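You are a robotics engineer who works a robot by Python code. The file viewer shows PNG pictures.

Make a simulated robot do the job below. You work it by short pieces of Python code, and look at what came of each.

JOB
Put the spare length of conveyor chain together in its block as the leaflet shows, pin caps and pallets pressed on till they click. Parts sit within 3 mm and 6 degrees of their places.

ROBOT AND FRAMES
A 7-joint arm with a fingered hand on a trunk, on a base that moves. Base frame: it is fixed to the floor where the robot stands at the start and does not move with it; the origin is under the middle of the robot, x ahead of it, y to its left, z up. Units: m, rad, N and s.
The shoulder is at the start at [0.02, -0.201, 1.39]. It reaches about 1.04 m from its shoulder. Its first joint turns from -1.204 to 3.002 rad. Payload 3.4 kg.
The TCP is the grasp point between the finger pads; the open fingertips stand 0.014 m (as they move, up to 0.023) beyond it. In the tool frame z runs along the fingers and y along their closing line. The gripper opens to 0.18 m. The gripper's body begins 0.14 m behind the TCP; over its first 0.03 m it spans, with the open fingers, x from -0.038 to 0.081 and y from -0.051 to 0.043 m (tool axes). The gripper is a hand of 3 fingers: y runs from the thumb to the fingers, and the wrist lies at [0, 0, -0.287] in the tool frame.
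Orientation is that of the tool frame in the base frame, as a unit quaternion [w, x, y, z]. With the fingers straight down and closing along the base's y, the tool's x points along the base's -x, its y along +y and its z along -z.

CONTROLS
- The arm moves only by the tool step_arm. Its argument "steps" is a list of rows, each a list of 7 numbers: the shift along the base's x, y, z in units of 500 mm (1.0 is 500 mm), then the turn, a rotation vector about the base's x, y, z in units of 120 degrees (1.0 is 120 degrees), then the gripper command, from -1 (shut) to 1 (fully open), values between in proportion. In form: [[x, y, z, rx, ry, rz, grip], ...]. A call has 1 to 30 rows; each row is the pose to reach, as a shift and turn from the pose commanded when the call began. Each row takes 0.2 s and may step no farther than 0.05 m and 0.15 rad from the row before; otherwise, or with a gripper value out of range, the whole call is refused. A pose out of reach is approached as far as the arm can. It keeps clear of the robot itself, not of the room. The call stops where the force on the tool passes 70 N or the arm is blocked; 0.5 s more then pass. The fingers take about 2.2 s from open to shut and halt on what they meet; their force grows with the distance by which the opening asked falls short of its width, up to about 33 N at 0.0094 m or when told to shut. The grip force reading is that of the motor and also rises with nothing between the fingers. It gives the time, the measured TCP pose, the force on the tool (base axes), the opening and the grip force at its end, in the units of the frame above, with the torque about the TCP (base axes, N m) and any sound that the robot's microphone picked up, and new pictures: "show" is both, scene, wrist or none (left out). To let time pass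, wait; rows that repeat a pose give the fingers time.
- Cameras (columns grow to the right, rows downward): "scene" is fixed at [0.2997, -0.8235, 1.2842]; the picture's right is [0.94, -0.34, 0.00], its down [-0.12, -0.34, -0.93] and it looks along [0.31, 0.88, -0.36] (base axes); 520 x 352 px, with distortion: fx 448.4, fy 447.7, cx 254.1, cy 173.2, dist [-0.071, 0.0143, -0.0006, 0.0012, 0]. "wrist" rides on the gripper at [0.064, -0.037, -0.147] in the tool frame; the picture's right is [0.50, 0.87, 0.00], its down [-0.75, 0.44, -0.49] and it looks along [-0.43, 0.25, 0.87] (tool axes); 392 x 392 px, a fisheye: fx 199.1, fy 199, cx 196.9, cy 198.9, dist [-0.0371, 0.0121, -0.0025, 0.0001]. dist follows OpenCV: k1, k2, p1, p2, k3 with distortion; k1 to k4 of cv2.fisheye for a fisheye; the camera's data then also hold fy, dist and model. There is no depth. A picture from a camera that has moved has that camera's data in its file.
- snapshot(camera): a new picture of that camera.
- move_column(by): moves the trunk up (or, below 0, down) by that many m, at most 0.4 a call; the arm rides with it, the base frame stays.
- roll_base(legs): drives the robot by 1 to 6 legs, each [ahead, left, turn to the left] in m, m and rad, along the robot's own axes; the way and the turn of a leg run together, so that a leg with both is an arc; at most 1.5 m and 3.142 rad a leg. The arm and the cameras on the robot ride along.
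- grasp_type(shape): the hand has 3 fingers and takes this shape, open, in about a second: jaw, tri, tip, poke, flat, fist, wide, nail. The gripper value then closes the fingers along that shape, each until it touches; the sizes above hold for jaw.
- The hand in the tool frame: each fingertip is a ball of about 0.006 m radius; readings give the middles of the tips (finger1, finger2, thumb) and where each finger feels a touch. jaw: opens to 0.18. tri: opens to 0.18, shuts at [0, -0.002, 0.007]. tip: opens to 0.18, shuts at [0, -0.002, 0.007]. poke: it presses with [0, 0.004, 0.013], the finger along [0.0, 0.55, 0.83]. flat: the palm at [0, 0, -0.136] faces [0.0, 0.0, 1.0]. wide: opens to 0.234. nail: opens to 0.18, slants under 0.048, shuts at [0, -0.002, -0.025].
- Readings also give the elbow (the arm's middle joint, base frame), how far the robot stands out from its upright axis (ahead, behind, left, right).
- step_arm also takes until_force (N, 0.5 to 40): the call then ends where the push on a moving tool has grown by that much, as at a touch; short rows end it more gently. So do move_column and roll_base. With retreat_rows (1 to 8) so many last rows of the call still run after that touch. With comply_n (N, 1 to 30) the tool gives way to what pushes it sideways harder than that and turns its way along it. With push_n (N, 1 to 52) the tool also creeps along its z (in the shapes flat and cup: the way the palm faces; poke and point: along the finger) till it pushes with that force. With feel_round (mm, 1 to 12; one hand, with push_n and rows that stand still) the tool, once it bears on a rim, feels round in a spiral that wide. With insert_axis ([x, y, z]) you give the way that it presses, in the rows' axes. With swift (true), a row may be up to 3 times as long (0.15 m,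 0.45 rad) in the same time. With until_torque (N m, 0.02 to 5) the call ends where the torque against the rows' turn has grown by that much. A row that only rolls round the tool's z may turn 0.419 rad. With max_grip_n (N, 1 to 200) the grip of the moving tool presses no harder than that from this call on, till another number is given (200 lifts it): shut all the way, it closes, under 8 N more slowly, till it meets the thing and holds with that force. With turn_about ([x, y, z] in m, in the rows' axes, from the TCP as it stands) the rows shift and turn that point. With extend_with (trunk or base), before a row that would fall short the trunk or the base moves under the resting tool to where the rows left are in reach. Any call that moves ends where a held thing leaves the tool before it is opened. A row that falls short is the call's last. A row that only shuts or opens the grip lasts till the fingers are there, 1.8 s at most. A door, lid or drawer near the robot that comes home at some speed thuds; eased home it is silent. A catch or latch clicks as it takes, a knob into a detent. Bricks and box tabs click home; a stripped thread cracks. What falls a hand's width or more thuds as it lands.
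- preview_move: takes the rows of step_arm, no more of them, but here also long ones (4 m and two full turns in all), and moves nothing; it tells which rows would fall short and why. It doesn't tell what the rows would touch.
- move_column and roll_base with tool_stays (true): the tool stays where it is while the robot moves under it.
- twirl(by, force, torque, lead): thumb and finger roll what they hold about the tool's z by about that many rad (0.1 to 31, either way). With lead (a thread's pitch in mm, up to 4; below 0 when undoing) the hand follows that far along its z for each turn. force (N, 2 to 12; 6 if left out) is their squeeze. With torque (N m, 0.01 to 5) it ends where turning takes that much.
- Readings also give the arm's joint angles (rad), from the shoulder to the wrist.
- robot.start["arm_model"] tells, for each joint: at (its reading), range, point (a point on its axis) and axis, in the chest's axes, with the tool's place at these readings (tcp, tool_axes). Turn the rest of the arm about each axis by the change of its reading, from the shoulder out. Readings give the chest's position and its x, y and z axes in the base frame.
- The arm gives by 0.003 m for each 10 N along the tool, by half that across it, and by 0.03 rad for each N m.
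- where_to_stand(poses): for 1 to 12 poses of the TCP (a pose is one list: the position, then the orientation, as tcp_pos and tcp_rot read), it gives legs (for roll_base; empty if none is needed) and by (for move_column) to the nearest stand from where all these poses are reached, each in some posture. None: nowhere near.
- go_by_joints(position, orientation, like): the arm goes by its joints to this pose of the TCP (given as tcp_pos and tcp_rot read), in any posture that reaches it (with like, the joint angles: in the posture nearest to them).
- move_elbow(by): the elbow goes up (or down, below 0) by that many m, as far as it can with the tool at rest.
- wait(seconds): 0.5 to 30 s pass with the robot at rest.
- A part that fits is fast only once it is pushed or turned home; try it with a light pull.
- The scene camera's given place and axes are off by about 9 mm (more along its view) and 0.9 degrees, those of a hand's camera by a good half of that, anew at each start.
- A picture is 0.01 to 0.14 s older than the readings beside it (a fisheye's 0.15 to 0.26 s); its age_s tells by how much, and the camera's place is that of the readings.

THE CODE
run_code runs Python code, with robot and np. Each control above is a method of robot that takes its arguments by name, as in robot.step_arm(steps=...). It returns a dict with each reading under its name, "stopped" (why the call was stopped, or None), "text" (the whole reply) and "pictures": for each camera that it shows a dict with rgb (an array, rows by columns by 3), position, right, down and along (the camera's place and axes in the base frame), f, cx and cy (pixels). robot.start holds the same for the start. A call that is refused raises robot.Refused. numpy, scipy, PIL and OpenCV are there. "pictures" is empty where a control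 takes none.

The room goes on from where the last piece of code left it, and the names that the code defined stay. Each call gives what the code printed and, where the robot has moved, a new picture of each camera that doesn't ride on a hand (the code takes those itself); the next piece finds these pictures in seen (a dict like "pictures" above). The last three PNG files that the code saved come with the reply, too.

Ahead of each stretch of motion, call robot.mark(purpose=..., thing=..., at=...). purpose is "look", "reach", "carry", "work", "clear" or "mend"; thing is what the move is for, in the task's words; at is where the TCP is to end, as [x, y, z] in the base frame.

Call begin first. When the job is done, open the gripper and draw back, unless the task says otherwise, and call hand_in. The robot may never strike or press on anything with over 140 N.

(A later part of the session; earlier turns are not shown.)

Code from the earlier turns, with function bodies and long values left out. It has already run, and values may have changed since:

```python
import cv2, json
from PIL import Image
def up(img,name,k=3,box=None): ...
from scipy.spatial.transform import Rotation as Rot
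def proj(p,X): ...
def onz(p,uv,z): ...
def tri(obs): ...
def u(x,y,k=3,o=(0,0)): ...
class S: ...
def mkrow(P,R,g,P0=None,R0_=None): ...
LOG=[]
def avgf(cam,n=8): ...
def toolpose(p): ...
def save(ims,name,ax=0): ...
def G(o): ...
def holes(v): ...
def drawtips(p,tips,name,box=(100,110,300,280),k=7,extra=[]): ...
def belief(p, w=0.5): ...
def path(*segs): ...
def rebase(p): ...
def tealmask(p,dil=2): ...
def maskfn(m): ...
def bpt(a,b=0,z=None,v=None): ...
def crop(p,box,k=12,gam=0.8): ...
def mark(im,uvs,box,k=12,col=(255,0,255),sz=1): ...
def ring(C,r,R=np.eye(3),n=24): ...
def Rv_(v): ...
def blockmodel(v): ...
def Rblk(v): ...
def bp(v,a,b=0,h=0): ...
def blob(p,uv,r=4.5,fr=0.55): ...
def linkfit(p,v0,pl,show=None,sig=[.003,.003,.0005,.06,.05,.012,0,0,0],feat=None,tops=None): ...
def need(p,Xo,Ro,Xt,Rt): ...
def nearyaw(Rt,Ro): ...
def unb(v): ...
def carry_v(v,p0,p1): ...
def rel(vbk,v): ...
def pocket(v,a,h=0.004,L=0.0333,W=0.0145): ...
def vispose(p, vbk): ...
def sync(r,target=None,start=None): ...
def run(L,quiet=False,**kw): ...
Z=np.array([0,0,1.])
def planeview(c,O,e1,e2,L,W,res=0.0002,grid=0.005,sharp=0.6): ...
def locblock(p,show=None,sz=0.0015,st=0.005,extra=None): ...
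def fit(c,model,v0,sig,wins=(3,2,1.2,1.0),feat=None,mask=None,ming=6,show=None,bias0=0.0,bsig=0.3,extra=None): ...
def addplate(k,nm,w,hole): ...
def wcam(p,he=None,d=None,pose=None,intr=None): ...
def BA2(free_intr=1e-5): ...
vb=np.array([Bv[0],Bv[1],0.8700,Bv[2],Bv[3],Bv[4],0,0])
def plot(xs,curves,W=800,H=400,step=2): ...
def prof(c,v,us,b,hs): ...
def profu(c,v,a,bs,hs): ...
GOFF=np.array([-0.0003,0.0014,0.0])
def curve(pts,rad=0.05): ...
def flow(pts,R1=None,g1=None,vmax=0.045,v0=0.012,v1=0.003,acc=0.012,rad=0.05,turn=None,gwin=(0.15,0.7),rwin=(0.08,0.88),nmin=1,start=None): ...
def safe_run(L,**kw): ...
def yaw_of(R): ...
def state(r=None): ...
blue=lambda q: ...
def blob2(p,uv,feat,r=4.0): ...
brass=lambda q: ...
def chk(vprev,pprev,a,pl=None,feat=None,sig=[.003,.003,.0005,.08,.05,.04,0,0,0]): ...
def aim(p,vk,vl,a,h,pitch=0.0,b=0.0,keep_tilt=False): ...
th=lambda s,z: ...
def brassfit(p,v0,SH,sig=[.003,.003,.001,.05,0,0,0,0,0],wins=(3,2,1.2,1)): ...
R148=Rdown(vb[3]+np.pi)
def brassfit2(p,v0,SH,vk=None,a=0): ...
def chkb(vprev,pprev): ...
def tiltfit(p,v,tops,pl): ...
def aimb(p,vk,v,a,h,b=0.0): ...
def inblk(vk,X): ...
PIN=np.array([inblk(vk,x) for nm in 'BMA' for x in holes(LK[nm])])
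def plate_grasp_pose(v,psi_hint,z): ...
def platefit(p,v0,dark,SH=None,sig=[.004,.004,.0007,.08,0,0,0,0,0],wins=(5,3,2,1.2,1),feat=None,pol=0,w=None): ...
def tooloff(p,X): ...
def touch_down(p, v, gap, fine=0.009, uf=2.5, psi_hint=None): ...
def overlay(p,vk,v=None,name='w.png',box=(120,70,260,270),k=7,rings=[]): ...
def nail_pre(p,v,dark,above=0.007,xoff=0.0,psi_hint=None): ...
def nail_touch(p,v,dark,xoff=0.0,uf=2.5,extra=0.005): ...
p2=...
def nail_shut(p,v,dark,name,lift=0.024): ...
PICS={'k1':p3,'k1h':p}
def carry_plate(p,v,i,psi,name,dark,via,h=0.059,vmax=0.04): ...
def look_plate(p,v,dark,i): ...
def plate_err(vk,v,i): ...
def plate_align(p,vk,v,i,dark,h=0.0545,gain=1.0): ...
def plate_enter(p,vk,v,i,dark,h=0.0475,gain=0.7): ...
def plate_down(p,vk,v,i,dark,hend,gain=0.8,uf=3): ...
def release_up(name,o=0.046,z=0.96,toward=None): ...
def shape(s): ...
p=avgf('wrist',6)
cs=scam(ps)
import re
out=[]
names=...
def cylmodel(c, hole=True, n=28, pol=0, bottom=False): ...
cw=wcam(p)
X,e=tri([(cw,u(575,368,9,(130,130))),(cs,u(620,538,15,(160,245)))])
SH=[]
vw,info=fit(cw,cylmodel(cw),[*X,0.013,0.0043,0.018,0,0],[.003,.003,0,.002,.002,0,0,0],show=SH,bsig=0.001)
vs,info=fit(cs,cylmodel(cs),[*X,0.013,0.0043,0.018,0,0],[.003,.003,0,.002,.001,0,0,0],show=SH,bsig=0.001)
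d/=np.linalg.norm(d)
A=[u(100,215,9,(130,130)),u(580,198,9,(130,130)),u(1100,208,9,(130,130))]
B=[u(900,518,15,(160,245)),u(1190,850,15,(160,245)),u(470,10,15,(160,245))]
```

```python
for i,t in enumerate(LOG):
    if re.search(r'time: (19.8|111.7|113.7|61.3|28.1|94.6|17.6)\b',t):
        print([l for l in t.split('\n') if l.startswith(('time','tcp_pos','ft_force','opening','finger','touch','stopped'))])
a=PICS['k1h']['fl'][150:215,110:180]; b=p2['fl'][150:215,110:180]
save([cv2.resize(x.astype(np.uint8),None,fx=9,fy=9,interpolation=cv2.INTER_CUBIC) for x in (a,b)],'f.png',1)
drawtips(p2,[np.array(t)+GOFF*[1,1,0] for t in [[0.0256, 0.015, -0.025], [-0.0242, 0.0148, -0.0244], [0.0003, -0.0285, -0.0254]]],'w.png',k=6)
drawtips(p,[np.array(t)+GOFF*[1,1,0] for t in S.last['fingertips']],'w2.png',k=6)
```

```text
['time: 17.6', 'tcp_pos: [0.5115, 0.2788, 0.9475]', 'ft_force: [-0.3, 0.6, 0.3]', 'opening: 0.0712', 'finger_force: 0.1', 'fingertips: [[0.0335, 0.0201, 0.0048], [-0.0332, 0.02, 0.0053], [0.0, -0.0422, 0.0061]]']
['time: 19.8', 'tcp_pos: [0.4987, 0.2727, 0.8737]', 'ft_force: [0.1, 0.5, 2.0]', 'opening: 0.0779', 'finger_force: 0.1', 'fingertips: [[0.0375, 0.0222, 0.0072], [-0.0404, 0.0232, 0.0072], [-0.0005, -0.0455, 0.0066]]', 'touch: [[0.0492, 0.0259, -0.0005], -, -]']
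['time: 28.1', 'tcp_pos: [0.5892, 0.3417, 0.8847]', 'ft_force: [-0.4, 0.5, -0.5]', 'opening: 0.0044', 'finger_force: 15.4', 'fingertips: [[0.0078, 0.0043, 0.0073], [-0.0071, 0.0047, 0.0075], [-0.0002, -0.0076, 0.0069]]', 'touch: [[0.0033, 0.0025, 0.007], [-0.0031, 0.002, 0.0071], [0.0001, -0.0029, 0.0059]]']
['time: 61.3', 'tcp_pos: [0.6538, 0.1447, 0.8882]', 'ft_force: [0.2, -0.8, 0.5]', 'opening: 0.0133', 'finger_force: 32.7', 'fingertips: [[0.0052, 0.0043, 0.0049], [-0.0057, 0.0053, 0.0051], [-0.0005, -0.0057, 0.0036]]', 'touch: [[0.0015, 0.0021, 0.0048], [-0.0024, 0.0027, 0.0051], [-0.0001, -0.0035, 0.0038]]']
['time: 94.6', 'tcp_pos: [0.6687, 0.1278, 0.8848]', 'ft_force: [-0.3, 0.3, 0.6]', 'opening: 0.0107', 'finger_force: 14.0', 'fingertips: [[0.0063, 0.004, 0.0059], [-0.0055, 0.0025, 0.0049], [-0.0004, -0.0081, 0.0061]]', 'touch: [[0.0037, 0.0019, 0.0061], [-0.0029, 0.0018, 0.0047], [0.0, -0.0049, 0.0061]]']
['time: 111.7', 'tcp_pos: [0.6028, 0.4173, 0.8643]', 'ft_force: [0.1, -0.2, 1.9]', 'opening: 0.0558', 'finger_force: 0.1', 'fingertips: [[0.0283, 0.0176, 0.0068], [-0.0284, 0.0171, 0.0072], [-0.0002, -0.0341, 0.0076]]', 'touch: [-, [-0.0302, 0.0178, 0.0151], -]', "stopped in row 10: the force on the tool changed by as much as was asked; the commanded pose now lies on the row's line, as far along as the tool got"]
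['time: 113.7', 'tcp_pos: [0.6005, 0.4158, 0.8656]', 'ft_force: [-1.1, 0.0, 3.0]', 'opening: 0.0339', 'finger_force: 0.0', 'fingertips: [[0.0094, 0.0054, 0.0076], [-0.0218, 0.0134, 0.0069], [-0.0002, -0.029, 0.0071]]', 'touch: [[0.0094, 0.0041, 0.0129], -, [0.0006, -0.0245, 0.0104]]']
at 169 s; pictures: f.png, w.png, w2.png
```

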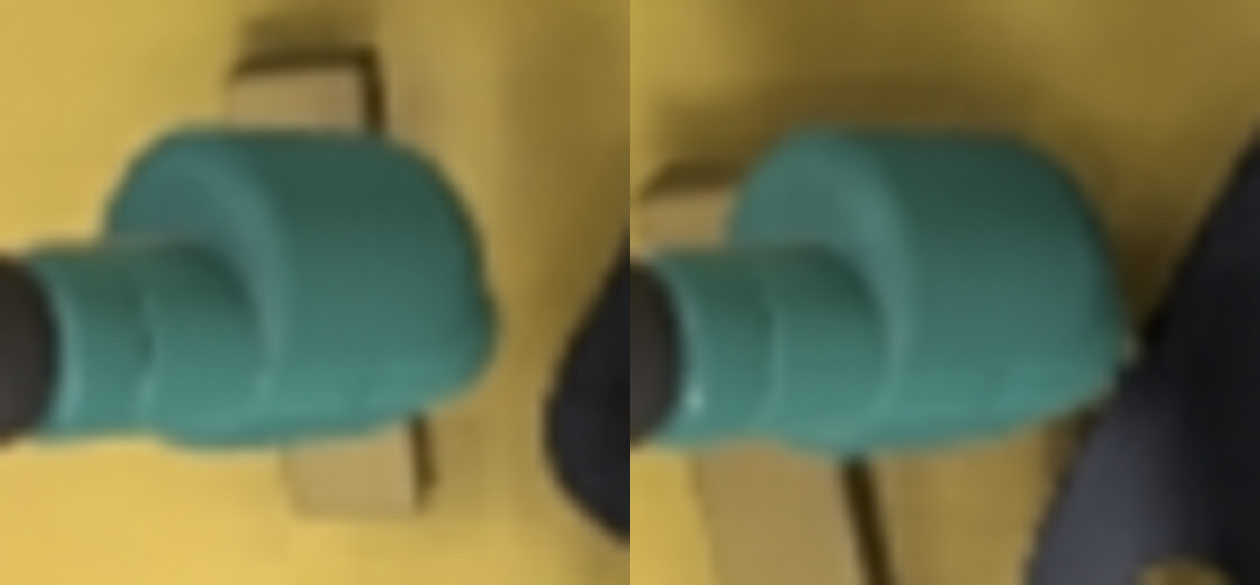

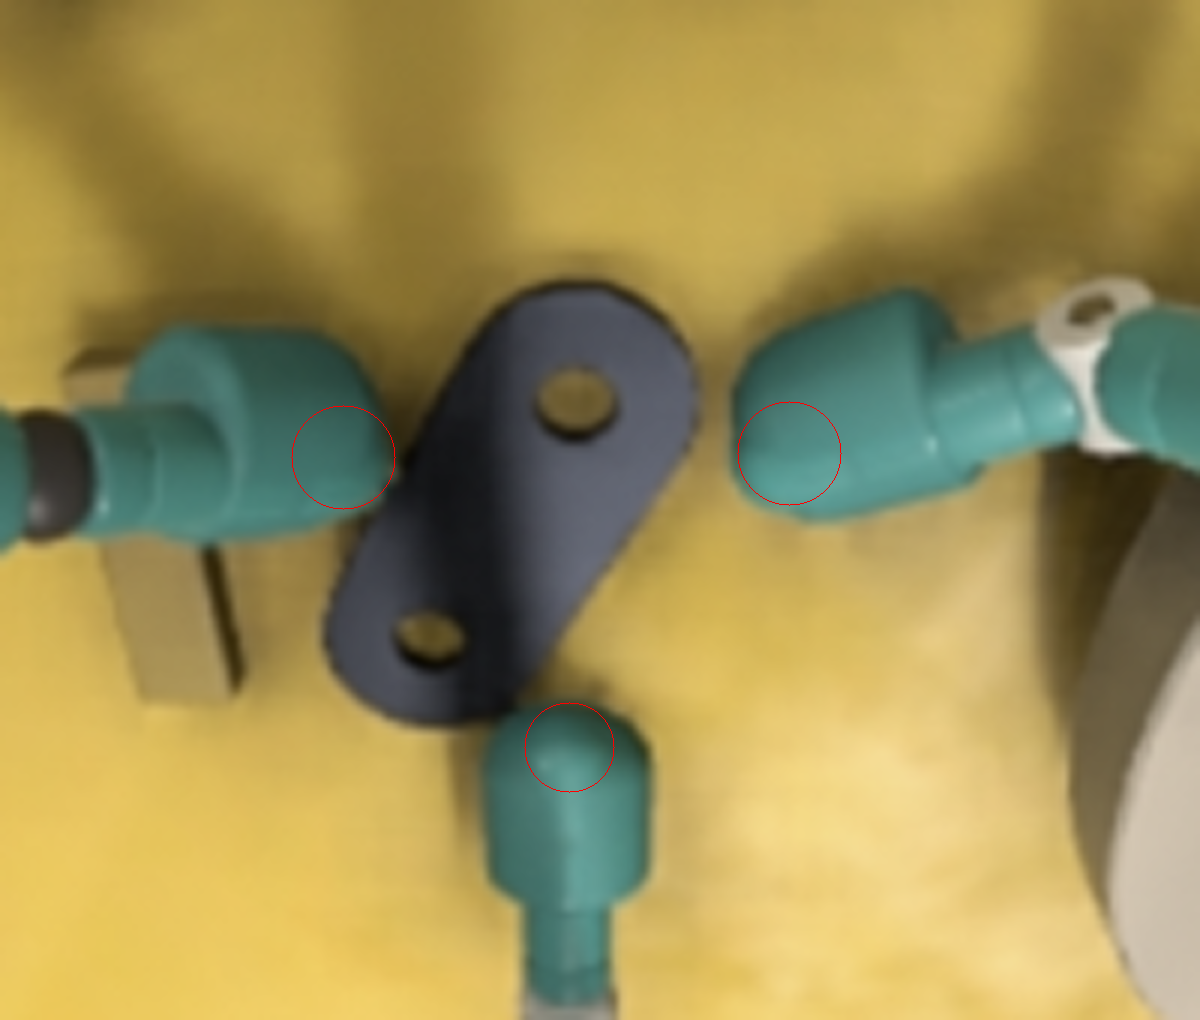

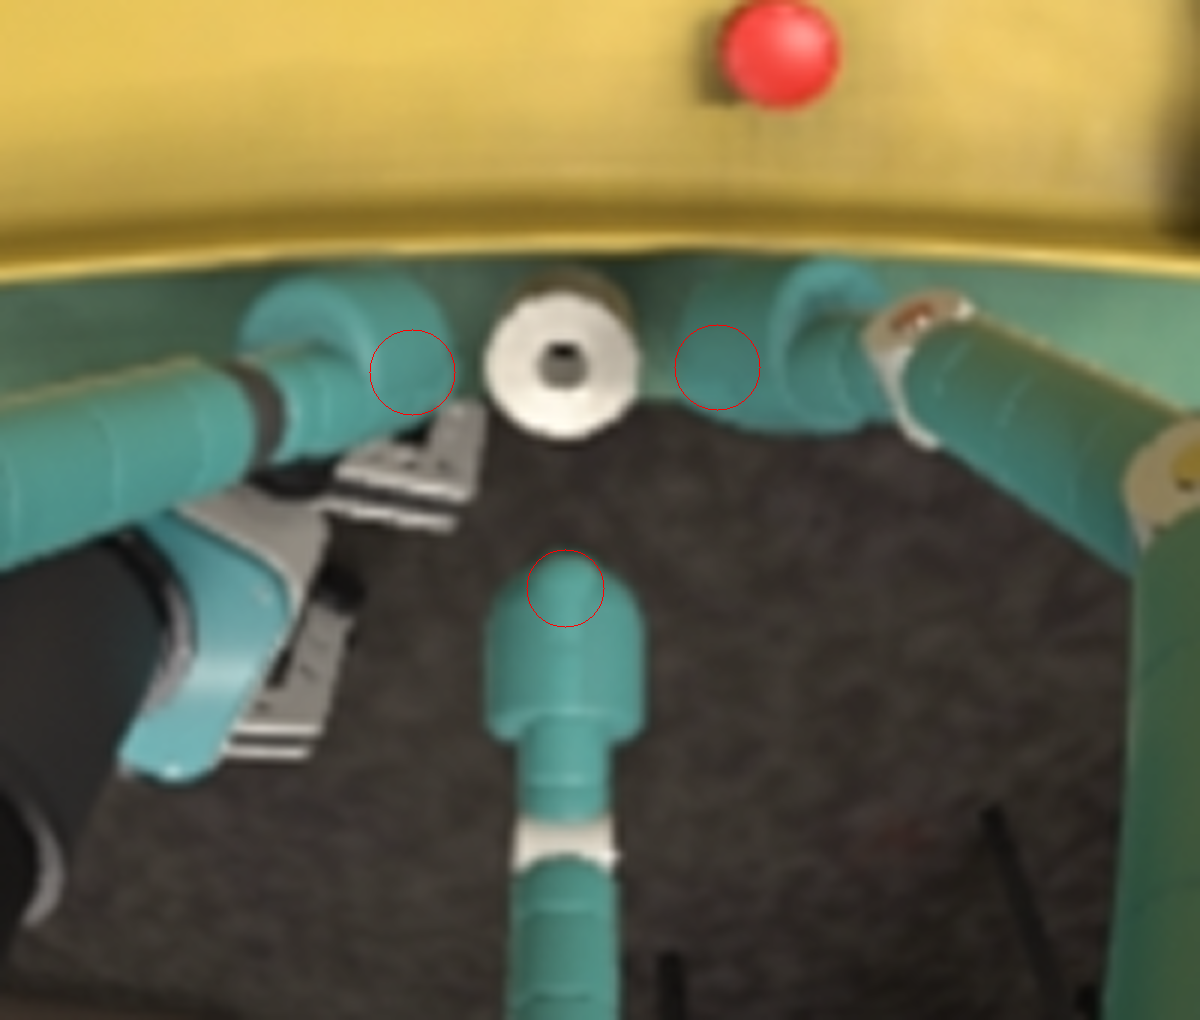

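```python
def rollfit(p,v,SH=None,sz=0.0007,hole=True,wins=(5,3,2,1.2,1),sr=0,feat=None):
    c=wcam(p); return fit(c,cylmodel(c,hole),v,[.004,.004,sz,sr,0,0,0,0],mask=maskfn(tealmask(p,1)),show=SH,bsig=0.15,wins=wins,feat=feat)
def goto_off(p,X,off,R1=None):
    # command that puts world point X at tool offset off (from the grip centre)
    P,R=toolpose(p); Rn=R if R1 is None else R1@S.R.T@R
    return S.P+(np.array(X)-Rn@(np.array(off)+GOFF)-P)
def ring_overlay(p,v,name='w.png',box=(130,120,260,250),k=8,tips=True):
    c=wcam(p); im=cv2.resize(np.ascontiguousarray(p['rgb'][box[1]:box[3],box[0]:box[2]]),None,fx=k,fy=k,interpolation=cv2.INTER_CUBIC)
    px=lambda X:tuple(int(round((a-b+.5)*k-.5)) for a,b in zip(proj(c,X),box[:2]))
    for x in cylmodel(c)(v)[0]: cv2.circle(im,px(x),1,(255,0,255),-1)
    P,R=toolpose(p)
    if tips:
        for t in S.last['fingertips']:
            Xw=P+R@(np.array(t)+GOFF); cv2.circle(im,px(Xw),int(0.006/np.linalg.norm(Xw-c['position'])*199*k),(255,0,0),1)
    Image.fromarray(im).save(name)
vw[3:6]=[0.0124,0.0042,0.0155]; vw[2]=0.869
vw,info=rollfit(p,vw); print(vw.round(4),info)
wd=np.array([0.866,-0.5]); off=wd*0.004
P1=goto_off(p,vw[:3],[*off,0.0185])
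r=run(path((P1+Z*0.005,S.R,G(0.031),2),(P1,S.R,G(0.031),2)))
q=avgf('wrist',6); w,info=rollfit(q,vw); print(tooloff(q,w[:3]).round(4),off,r['fingertips']); ring_overlay(q,w)
```

```text
[ 0.4201 -0.2286  0.869   0.0124  0.0042  0.0155  0.      0.    ] {'n': 42, 'N': 42, 'med': 0.15, 'inl': 1.0, 'bias': 0.05}
{'stopped': None, 'tcp_pos': [0.4202, -0.2276, 0.886], 'ft_force': [0.5, 0.0, 0.5], 'opening': 0.0316, 'finger_force': 0.1}
   joints allow a turn about the tool's z of : [5.934, -2.094]
[ 0.0023 -0.0008  0.018 ] [ 0.0035 -0.002 ] [[0.0196, 0.011, 0.0069], [-0.0177, 0.011, 0.0069], [-0.0002, -0.0223, 0.0065]]
at 171 s; pictures: scene, w.png
```

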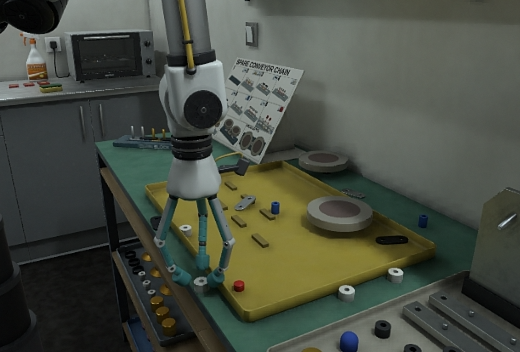

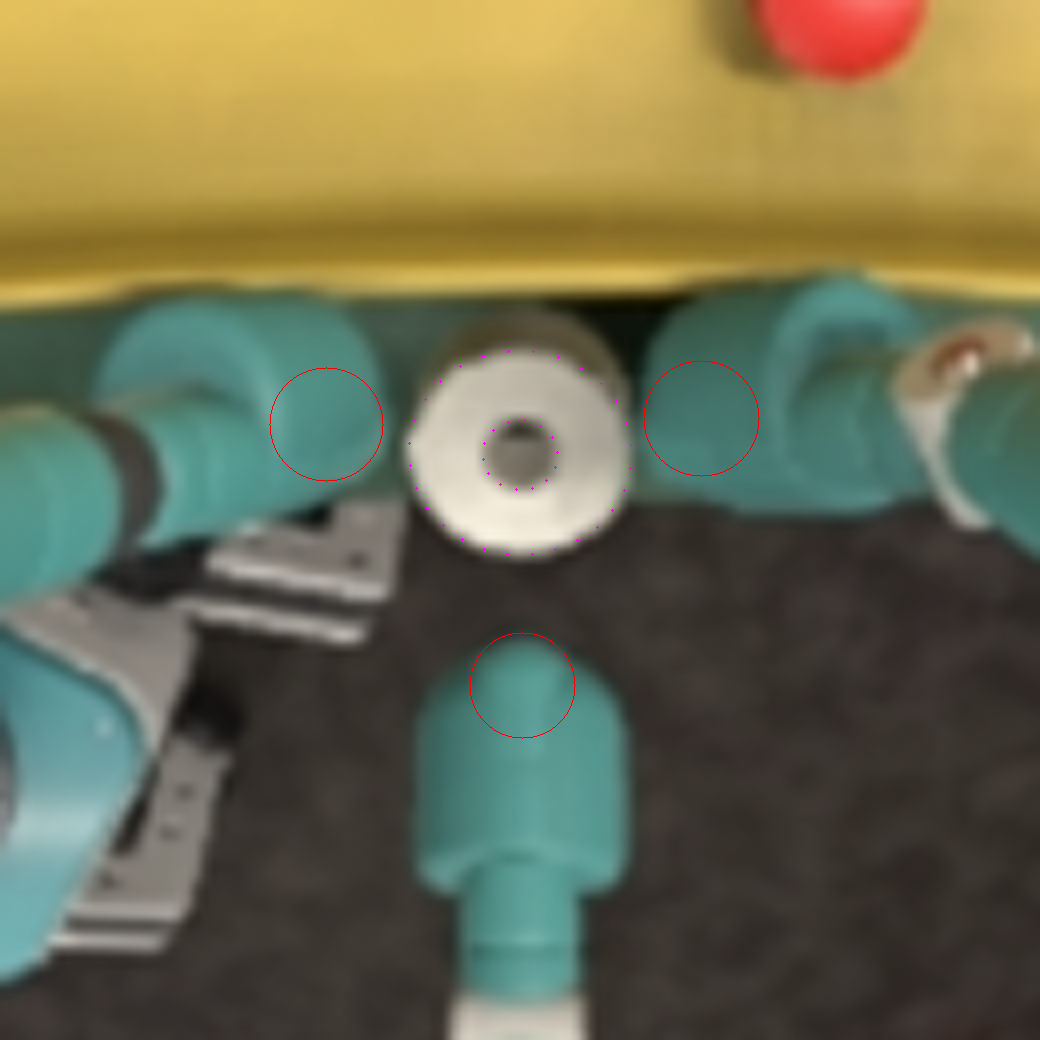

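```python
P1=goto_off(q,w[:3],[*off,0.0028]); d=P1-S.P; dz=d[2]; d[2]=0
r=run(path((S.P+d*0.8-Z*0.002,S.R,None,1),(S.P+d*0.8+Z*dz,S.R,None,5)),until_force=2)
q2=avgf('wrist',6); w2,info=rollfit(q2,w); print(tooloff(q2,w2[:3]).round(4),off,r['fingertips']); ring_overlay(q2,w2)
ps=avgf('scene',8); up(ps['rgb'],'s.png',10,(150,235,260,315))
```

```text
{'stopped': None, 'tcp_pos': [0.4159, -0.2283, 0.8702], 'ft_force': [0.0, 0.5, 0.0], 'opening': 0.0316, 'finger_force': 0.1}
   joints allow a turn about the tool's z of : [5.934, -2.094]
[ 0.0042 -0.0027  0.0032] [ 0.0035 -0.002 ] [[0.0196, 0.011, 0.0069], [-0.0177, 0.011, 0.0069], [-0.0002, -0.0223, 0.0065]]
at 172 s; pictures: scene, w.png, s.png
```

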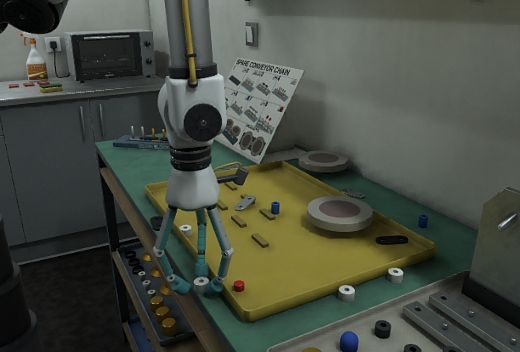

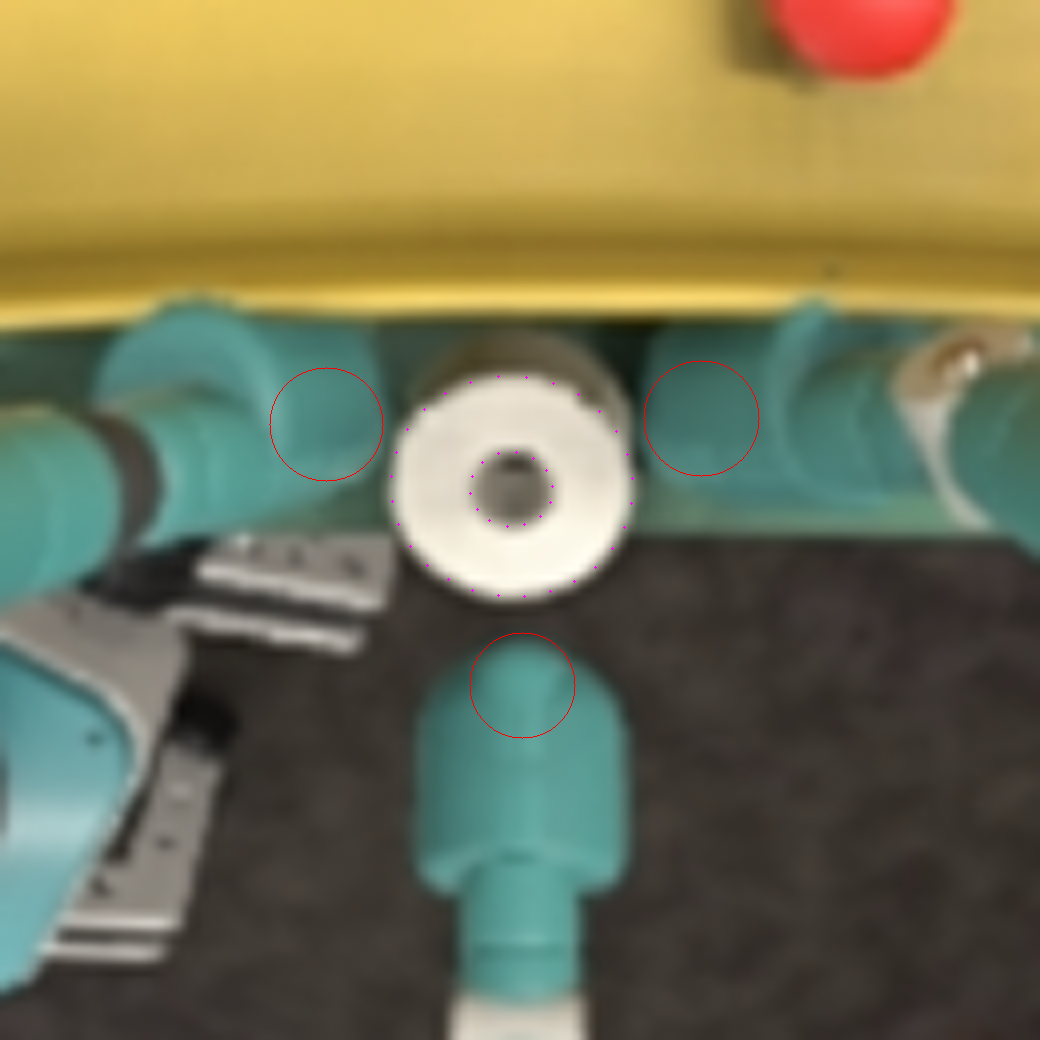

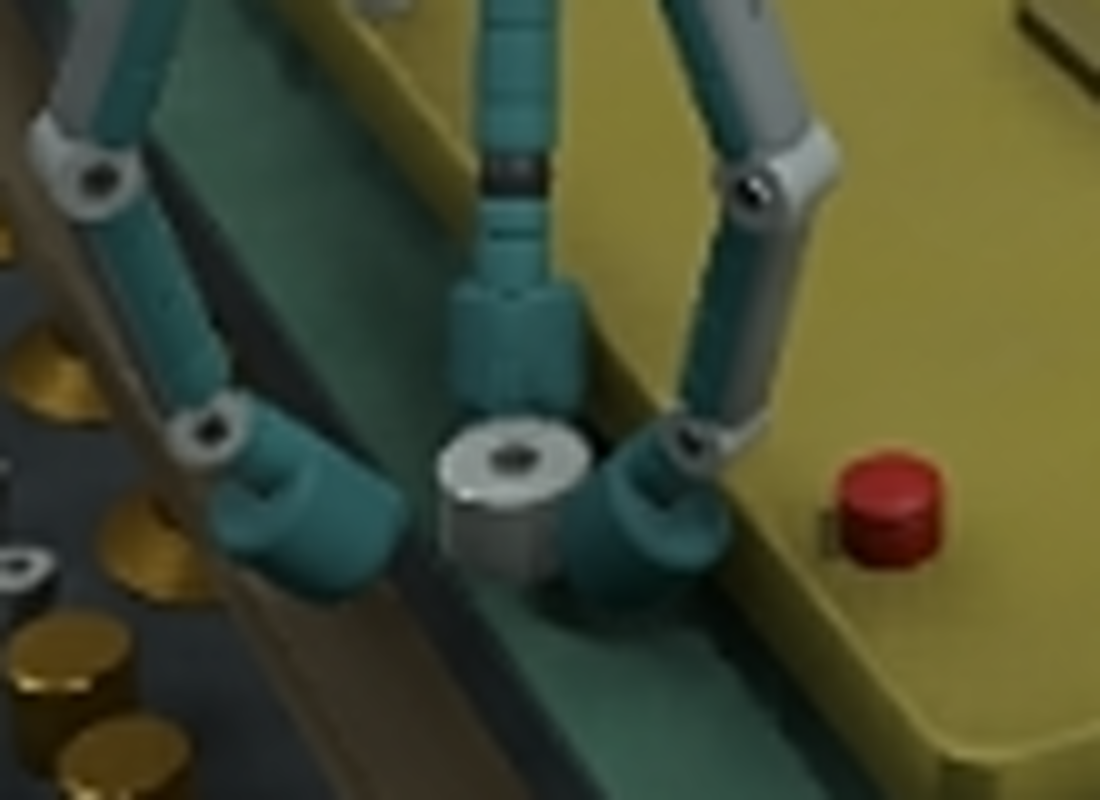

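```python
r=run([(S.P,S.R,-1.0)],max_grip_n=7)
q3=avgf('wrist',6); w3,info=rollfit(q3,w2); print(tooloff(q3,w3[:3]).round(4),r['fingertips'],info); ring_overlay(q3,w3)
ps=avgf('scene',8); up(ps['rgb'],'s.png',10,(150,235,260,315))
```

```text
{'stopped': None, 'tcp_pos': [0.416, -0.2284, 0.8701], 'ft_force': [0.7, -0.1, -0.1], 'opening': 0.0191, 'finger_force': 5.5}
   mean force : [0.01, -0.32, 0.52]
   touch : [[0.0105, 0.0061, 0.0064], [-0.01, 0.0063, 0.0086], [-0.0001, -0.0128, 0.007]]
   joints allow a turn about the tool's z of : [5.934, -2.094]
[ 0.0017 -0.0004  0.0031] [[0.0143, 0.0091, 0.006], [-0.0137, 0.0084, 0.0083], [0.0001, -0.0156, 0.0077]] {'n': 37, 'N': 42, 'med': 0.13, 'inl': 0.97, 'bias': -0.04}
at 173 s; pictures: scene, w.png, s.png
```

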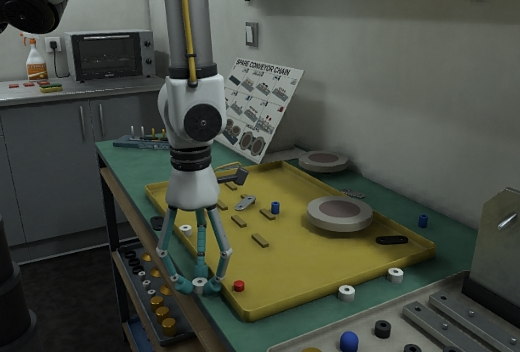

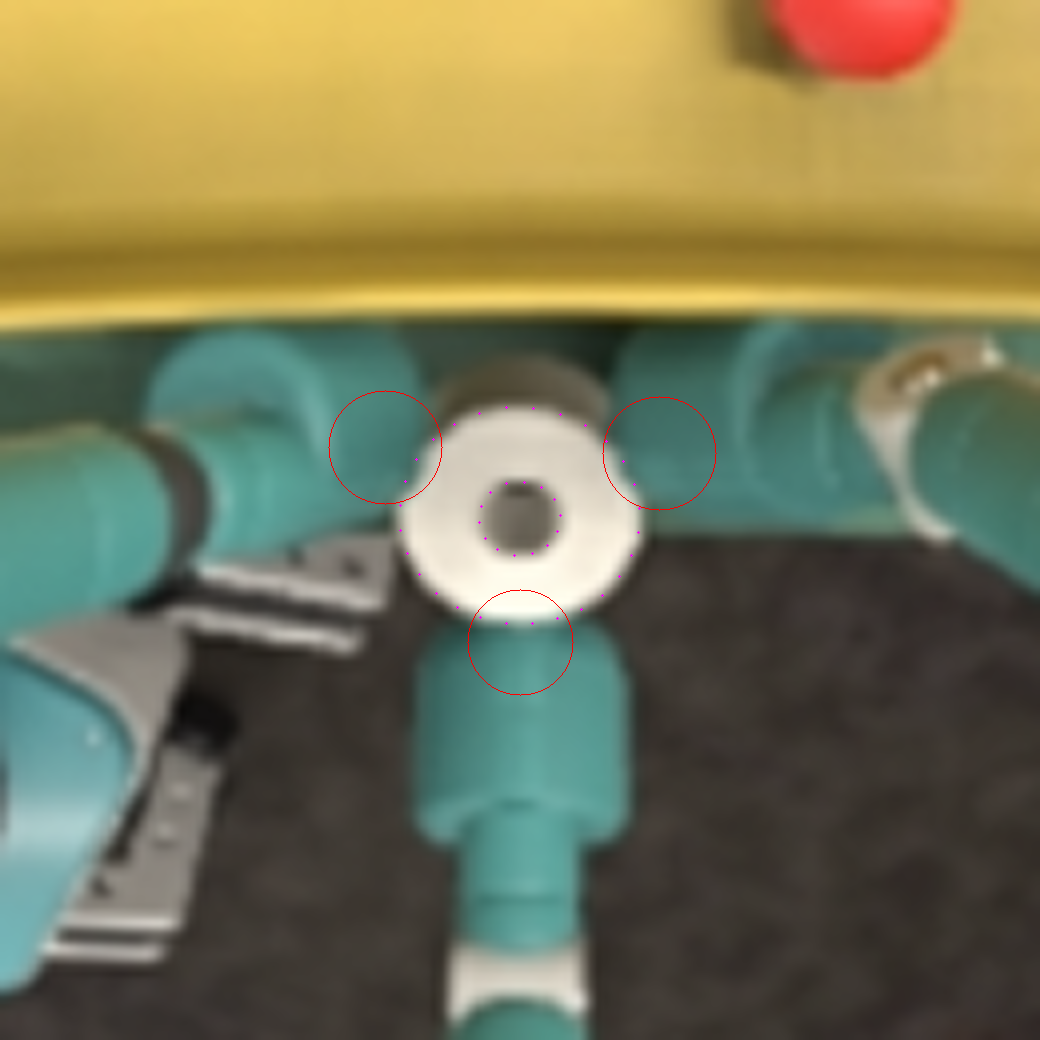

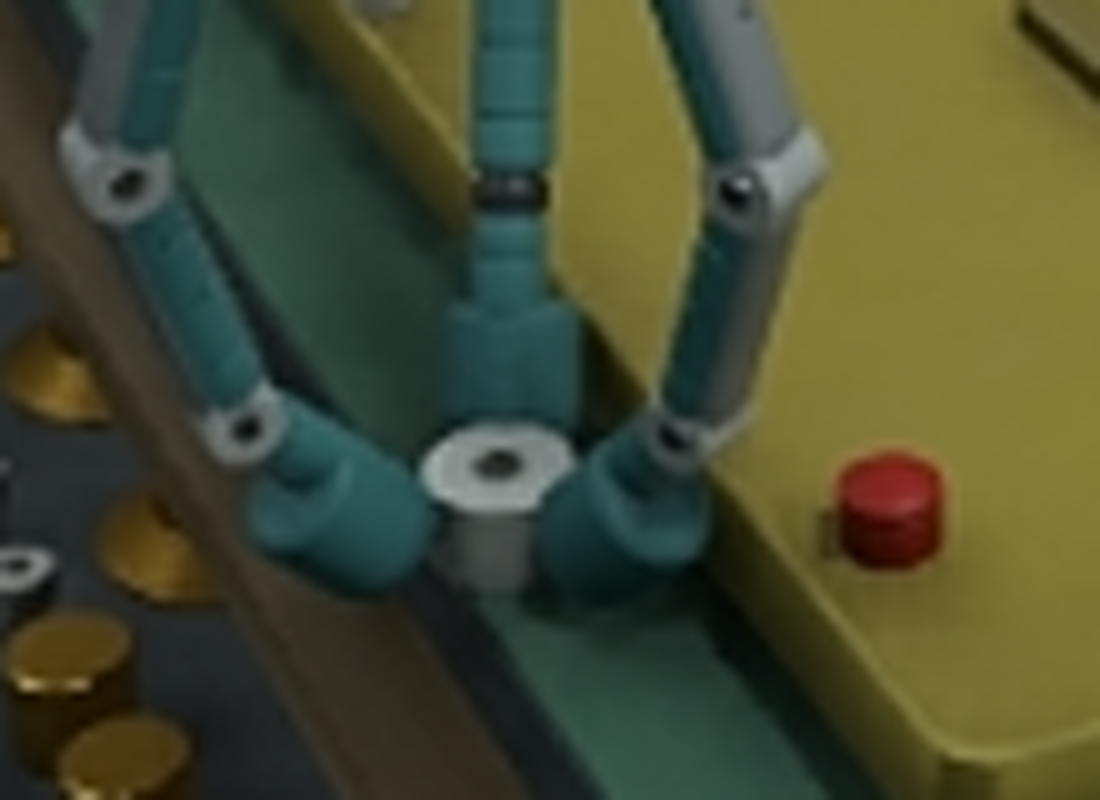

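```python
def cylmodel2(c,hole=True,n=28,nb=9,span=55):
    # top circle + hole + near bottom arc ; v=[x,y,ztop,r,rhole,height,tx,ty]
    m0=cylmodel(c,hole,n)
    def m(v):
        X,N,pl=m0(v); R=Rot.from_rotvec([v[6],v[7],0]).as_matrix(); d=c['position']-v[:3]; a=np.arctan2(d[1],d[0])+np.radians(np.linspace(-span,span,nb))
        U=np.c_[np.cos(a),np.sin(a),0*a]@R.T
        return np.r_[X,v[:3]-R[:,2]*v[5]+U*v[3]],np.r_[N,U],np.r_[pl,np.zeros(nb)]
    return m
SH=[]
for pp,vv in ((p,vw),(q,w),(q2,w2)):
    c=wcam(pp); x,info=fit(c,cylmodel2(c),vv,[.002,.002,0,.001,.001,.003,0,0],mask=maskfn(tealmask(pp,1)),show=SH,bsig=0.001,wins=(2,1.2,1)); print(x.round(5),info)
save(SH,'f.png',1)
def cyl_carry_v(v,p0,p1):
    P0,R0t=toolpose(p0); P1,R1=toolpose(p1); T=R1@R0t.T; o=np.array(v,float).copy(); o[:3]=P1+T@(v[:3]-P0)
    ax=T@Rot.from_rotvec([v[6],v[7],0]).as_matrix()[:,2]; o[6:8]=[-ax[1],ax[0]]; return o
Xt=bp(vb,PIN[1,0],PIN[1,1],0.047+0.0155+0.008)
R1=R148.copy(); P1=goto_off(q3,Xt,tooloff(q3,w3[:3]),R1)
robot.mark(purpose='carry',thing='white roller',at=P1.round(3).tolist())
L=path((S.P+Z*0.006,S.R,None,1),(S.P+Z*0.03,S.R,None,2))
L+=flow([S.P+Z*0.085+[0,0.02,0],P1+[0,-0.04,0.02],P1],R1,vmax=0.045,v0=0.018,start=L[-1]); L+=[L[-1]]*2
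r=safe_run(L,max_grip_n=10)
q4=avgf('wrist',8); vk,info=locblock(q4); w4,info=rollfit(q4,cyl_carry_v(w3,q3,q4)); print(tooloff(q4,w4[:3]).round(4),r['fingertips'],info,(inblk(vk,w4[:3])*1000).round(1))
overlay(q4,vk,None,rings=[(w4[:3],w4[3]),(w4[:3],w4[4])])
```

```text
[ 0.4201 -0.2286  0.869   0.0124  0.0041  0.0162  0.      0.    ] {'n': 51, 'N': 51, 'med': 0.15, 'inl': 1.0, 'bias': 0.0}
[ 0.4203 -0.2308  0.8684  0.0123  0.0042  0.0163  0.      0.    ] {'n': 51, 'N': 51, 'med': 0.11, 'inl': 0.92, 'bias': -0.0}
[ 0.4193 -0.2307  0.8682  0.0124  0.0042  0.0158  0.      0.    ] {'n': 50, 'N': 51, 'med': 0.14, 'inl': 0.96, 'bias': 0.0}
PREVIEW: would fall short: row 11, 12, 13 (row 11: joint 2, 4 at its end (1 is at the shoulder); short by 0.021 m and 0.017 rad; another posture of the arm reaches the last pose; with extend_with the robot looks for a place from which the rows are in reach)
fingertips at the last pose, as now bent (base frame): [[0.45, 0.636, 0.936], [0.427, 0.651, 0.935], [0.45, 0.665, 0.936]]
Traceback (most recent call last):
  File "code99", line 23, in <module>
    q4=avgf('wrist',8); vk,info=locblock(q4); w4,info=rollfit(q4,cyl_carry_v(w3,q3,q4)); print(tooloff(q4,w4[:3]).round(4),r['fingertips'],info,(inblk(vk,w4[:3])*1000).round(1))
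                                ~~~~~~~~^^^^
  File "code40", line 9, in locblock
    return fit(c,blockmodel,vb,[.003,.003,sz,.01,0,0,st,st],mask=maskfn(m),show=show,bsig=0.001,wins=(4,2.5,1.5,1,1))
  File "code41", line 11, in fit
    E=uv+off[:,None]*n; wt=np.minimum(1,g/np.percentile(g[ok],40))[ok]
                                          ~~~~~~~~~~~~~^^^^^^^^^^
IndexError: index -1 is out of bounds for axis 0 with size 0
at 173 s; pictures: scene, f.png
```

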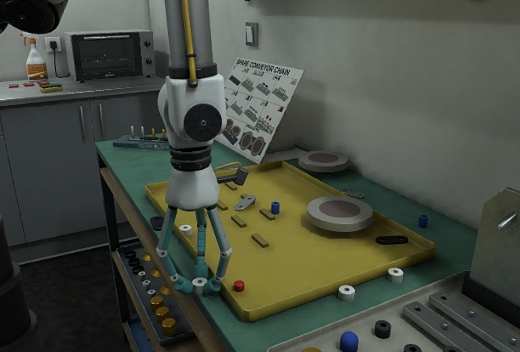

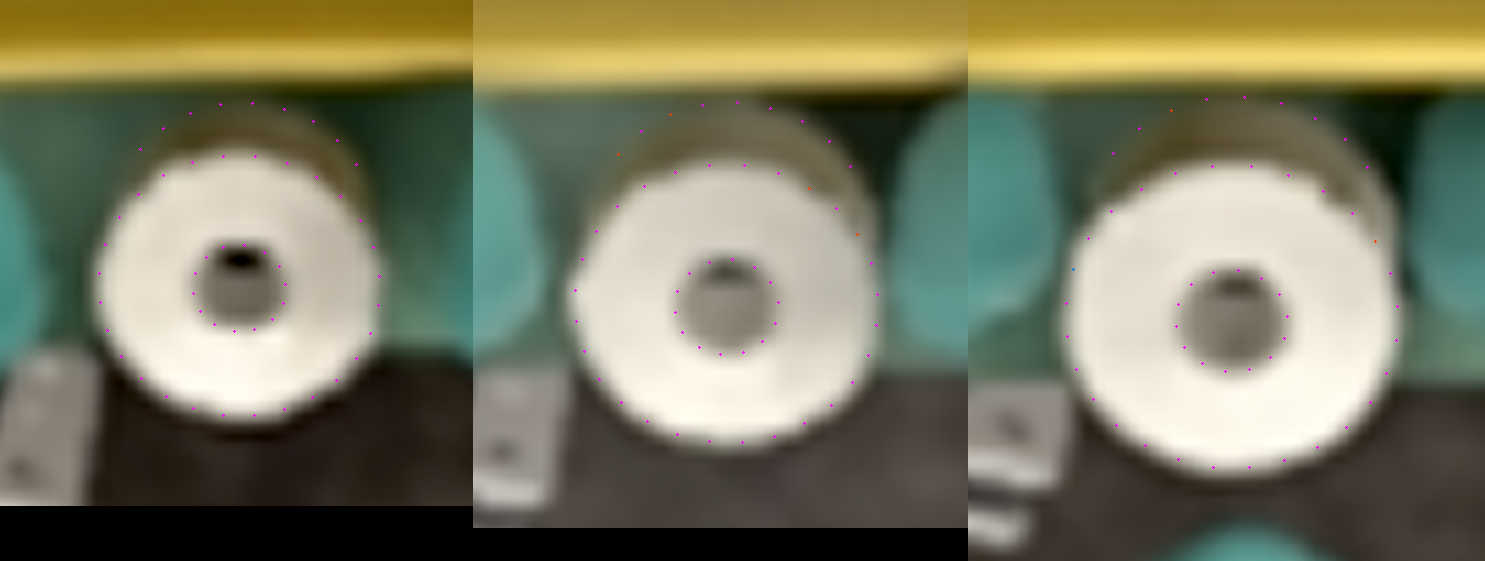

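```python
w3[5]=0.016
L=path((S.P+Z*0.006,S.R,None,1),(S.P+Z*0.03,S.R,None,2))
L+=flow([S.P+Z*0.08+[0.01,0.015,0],np.array([0.54,0.08,0.955]),P1+[0.008,-0.04,0.02],P1],R1,vmax=0.045,v0=0.018,rad=0.12,start=L[-1]); L+=[L[-1]]*2
print(len(L),min(l[0][2] for l in L[6:-6]))
r=safe_run(L,max_grip_n=10)
if r:
    q4=avgf('wrist',8); vk,info=locblock(q4); w4,info=rollfit(q4,cyl_carry_v(w3,q3,q4)); print(tooloff(q4,w4[:3]).round(4),r['fingertips'],info,(inblk(vk,w4[:3])*1000).round(1))
    overlay(q4,vk,None,rings=[(w4[:3],w4[3]),(w4[:3],w4[4])])
```

```text
30 0.9517462726516129
PREVIEW: would fall short: row 23, 24, 25, 26, 27, 28, 29, 30 (row 23: joint 1, 2 at its end (1 is at the shoulder); short by 0.02 m and 0.0 rad; another posture of the arm reaches the last pose; with extend_with the robot looks for a place from which the rows are in reach)
fingertips at the last pose, as now bent (base frame): [[0.45, 0.636, 0.936], [0.427, 0.651, 0.935], [0.45, 0.665, 0.936]]
at 173 s; pictures: scene
```

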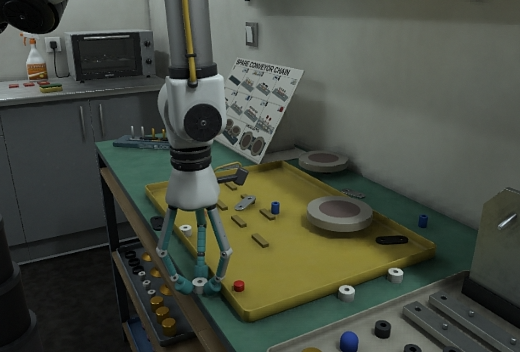

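```python
state()
print(robot.start['arm_model'])
print(S.last['chest position'],S.last['chest axes'])
for t in LOG[-16:]:
    print([l for l in t.split('\n') if l.startswith(('time','tcp_pos','joint angles','elbow'))])
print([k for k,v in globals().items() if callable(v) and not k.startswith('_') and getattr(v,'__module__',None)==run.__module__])
```

```text
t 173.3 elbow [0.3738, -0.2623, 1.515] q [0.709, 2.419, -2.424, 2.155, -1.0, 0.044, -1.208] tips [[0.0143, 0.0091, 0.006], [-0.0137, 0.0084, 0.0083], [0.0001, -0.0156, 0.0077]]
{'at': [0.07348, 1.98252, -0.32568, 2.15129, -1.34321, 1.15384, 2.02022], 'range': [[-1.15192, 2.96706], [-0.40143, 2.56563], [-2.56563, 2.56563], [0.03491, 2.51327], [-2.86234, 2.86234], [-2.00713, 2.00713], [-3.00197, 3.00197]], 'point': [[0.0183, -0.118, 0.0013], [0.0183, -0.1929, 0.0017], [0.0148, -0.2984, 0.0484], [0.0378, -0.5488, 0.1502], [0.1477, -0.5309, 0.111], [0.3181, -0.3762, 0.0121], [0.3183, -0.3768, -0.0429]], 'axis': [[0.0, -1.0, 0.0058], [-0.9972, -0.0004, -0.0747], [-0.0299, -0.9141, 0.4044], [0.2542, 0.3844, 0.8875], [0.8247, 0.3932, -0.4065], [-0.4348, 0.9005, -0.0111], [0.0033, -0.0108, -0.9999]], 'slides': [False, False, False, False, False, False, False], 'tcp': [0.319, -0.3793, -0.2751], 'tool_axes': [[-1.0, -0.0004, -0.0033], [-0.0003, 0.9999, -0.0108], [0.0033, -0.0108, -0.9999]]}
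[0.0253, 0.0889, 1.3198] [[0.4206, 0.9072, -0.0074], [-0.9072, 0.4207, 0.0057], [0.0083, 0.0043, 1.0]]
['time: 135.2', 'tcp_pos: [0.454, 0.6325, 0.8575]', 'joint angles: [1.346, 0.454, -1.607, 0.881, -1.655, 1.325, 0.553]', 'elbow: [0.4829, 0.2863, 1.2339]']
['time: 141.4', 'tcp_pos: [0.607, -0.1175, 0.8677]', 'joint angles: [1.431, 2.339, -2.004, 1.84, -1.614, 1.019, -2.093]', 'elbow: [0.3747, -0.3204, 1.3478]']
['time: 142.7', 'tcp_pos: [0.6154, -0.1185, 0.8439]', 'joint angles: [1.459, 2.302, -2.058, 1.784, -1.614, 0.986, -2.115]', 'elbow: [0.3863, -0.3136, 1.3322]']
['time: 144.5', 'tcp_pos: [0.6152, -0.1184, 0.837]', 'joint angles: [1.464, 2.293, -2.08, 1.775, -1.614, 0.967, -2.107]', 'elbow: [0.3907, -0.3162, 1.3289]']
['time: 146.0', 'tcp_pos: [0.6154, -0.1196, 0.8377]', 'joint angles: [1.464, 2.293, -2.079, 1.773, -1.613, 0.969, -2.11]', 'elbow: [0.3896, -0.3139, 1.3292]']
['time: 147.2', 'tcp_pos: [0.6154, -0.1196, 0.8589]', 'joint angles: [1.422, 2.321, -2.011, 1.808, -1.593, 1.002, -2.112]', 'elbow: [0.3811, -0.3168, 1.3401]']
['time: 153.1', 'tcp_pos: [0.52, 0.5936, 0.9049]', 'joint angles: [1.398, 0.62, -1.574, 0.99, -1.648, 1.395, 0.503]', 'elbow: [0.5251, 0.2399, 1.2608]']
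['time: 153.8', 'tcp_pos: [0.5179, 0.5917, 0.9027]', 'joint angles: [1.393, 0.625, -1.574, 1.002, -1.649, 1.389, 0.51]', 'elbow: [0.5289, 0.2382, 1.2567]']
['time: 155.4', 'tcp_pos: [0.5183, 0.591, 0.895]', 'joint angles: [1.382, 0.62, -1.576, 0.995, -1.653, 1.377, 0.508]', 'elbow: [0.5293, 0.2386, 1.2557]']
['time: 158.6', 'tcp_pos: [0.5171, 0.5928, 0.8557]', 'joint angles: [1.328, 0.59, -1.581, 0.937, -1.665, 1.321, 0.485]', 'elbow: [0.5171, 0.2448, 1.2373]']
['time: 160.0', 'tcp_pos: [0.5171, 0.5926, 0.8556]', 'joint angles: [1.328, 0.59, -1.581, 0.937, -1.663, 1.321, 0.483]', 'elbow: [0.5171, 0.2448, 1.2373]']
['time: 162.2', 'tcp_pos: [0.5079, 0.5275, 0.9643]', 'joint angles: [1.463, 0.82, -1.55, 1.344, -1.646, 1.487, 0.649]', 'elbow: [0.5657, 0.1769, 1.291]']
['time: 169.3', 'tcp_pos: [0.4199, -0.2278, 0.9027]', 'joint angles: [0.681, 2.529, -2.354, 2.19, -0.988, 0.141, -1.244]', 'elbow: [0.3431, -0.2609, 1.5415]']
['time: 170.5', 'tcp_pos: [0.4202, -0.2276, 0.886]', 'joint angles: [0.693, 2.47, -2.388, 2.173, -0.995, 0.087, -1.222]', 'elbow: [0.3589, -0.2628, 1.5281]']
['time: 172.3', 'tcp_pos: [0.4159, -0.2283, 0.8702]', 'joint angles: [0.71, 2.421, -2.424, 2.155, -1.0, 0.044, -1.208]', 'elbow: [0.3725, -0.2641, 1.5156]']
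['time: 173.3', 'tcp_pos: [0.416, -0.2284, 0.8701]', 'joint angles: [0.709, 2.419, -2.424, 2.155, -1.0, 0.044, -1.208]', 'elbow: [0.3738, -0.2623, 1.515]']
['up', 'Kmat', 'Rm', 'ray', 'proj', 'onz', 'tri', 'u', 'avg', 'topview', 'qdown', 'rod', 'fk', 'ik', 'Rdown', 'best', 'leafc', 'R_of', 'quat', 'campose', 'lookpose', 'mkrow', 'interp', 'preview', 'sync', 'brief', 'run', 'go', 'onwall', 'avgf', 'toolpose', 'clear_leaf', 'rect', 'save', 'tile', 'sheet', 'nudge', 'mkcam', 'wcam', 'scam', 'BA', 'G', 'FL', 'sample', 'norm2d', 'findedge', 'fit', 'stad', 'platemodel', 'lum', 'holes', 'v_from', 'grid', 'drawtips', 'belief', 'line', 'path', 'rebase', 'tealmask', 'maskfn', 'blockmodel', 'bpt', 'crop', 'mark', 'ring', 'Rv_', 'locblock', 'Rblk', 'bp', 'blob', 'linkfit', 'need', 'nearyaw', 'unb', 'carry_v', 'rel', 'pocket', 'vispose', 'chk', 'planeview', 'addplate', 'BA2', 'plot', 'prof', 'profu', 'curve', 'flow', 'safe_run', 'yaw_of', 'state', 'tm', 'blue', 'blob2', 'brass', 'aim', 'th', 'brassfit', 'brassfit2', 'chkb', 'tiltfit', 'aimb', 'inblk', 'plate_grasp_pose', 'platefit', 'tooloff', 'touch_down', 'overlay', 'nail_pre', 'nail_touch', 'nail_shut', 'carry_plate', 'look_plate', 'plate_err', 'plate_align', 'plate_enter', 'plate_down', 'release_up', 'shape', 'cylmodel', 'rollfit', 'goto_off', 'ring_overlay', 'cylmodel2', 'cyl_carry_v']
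at 173 s; pictures: none, as the robot has not moved
```

```python
def pv(L):
    idx=np.unique(np.linspace(0,len(L)-1,min(len(L),30)).round().astype(int))
    t=robot.preview_move(steps=[mkrow(*L[i]) for i in idx])['text']; return 'every row is in reach' in t,t.split('\n')[0][:150]
L0=path((S.P+Z*0.006,S.R,None,1),(S.P+Z*0.03,S.R,None,2))
for via in ([[0.46,-0.21,0.93],[0.62,-0.1,0.93]],[[0.46,-0.21,0.93],[0.68,-0.1,0.94]],[[0.46,-0.21,0.93],[0.62,0.05,0.93]],[[0.46,-0.21,0.92],[0.56,-0.05,0.92]],[[0.44,-0.2,0.92],[0.5,0.0,0.92]],[[0.46,-0.22,0.93],[0.66,-0.2,0.94],[0.66,0.1,0.94]]):
    L=L0+flow([np.array(v) for v in via]+[P1+[0.008,-0.04,0.02],P1],R1,vmax=0.045,v0=0.018,rad=0.12,start=L0[-1])
    print(via,len(L),pv(L))
```

```text
[[0.46, -0.21, 0.93], [0.62, -0.1, 0.93]] 29 (False, 'would fall short: row 24, 25, 26, 27, 28, 29 (row 24: joint 1, 2 at its end (1 is at the shoulder); short by 0.018 m and 0.0 rad; another posture of t')
[[0.46, -0.21, 0.93], [0.68, -0.1, 0.94]] 31 (False, 'would fall short: row 25, 26, 27, 28, 29, 30 (row 25: joint 1, 2 at its end (1 is at the shoulder); short by 0.017 m and 0.0 rad; another posture of t')
[[0.46, -0.21, 0.93], [0.62, 0.05, 0.93]] 29 (False, 'would fall short: row 24, 25, 26, 27, 28, 29 (row 24: joint 1, 2 at its end (1 is at the shoulder); short by 0.018 m and 0.0 rad; another posture of t')
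[[0.46, -0.21, 0.92], [0.56, -0.05, 0.92]] 28 (False, 'would fall short: row 23, 24, 25, 26, 27, 28 (row 23: joint 1, 2 at its end (1 is at the shoulder); short by 0.021 m and 0.0 rad; another posture of t')
[[0.44, -0.2, 0.92], [0.5, 0.0, 0.92]] 27 (False, 'would fall short: row 22, 23, 24, 25, 26, 27 (row 22: joint 1, 2 at its end (1 is at the shoulder); short by 0.02 m and 0.0 rad; another posture of th')
[[0.46, -0.22, 0.93], [0.66, -0.2, 0.94], [0.66, 0.1, 0.94]] 32 (False, 'would fall short: row 25, 26, 27, 28, 29, 30 (row 25: joint 1, 2 at its end (1 is at the shoulder); short by 0.019 m and 0.0 rad; another posture of t')
at 173 s; pictures: scene
```

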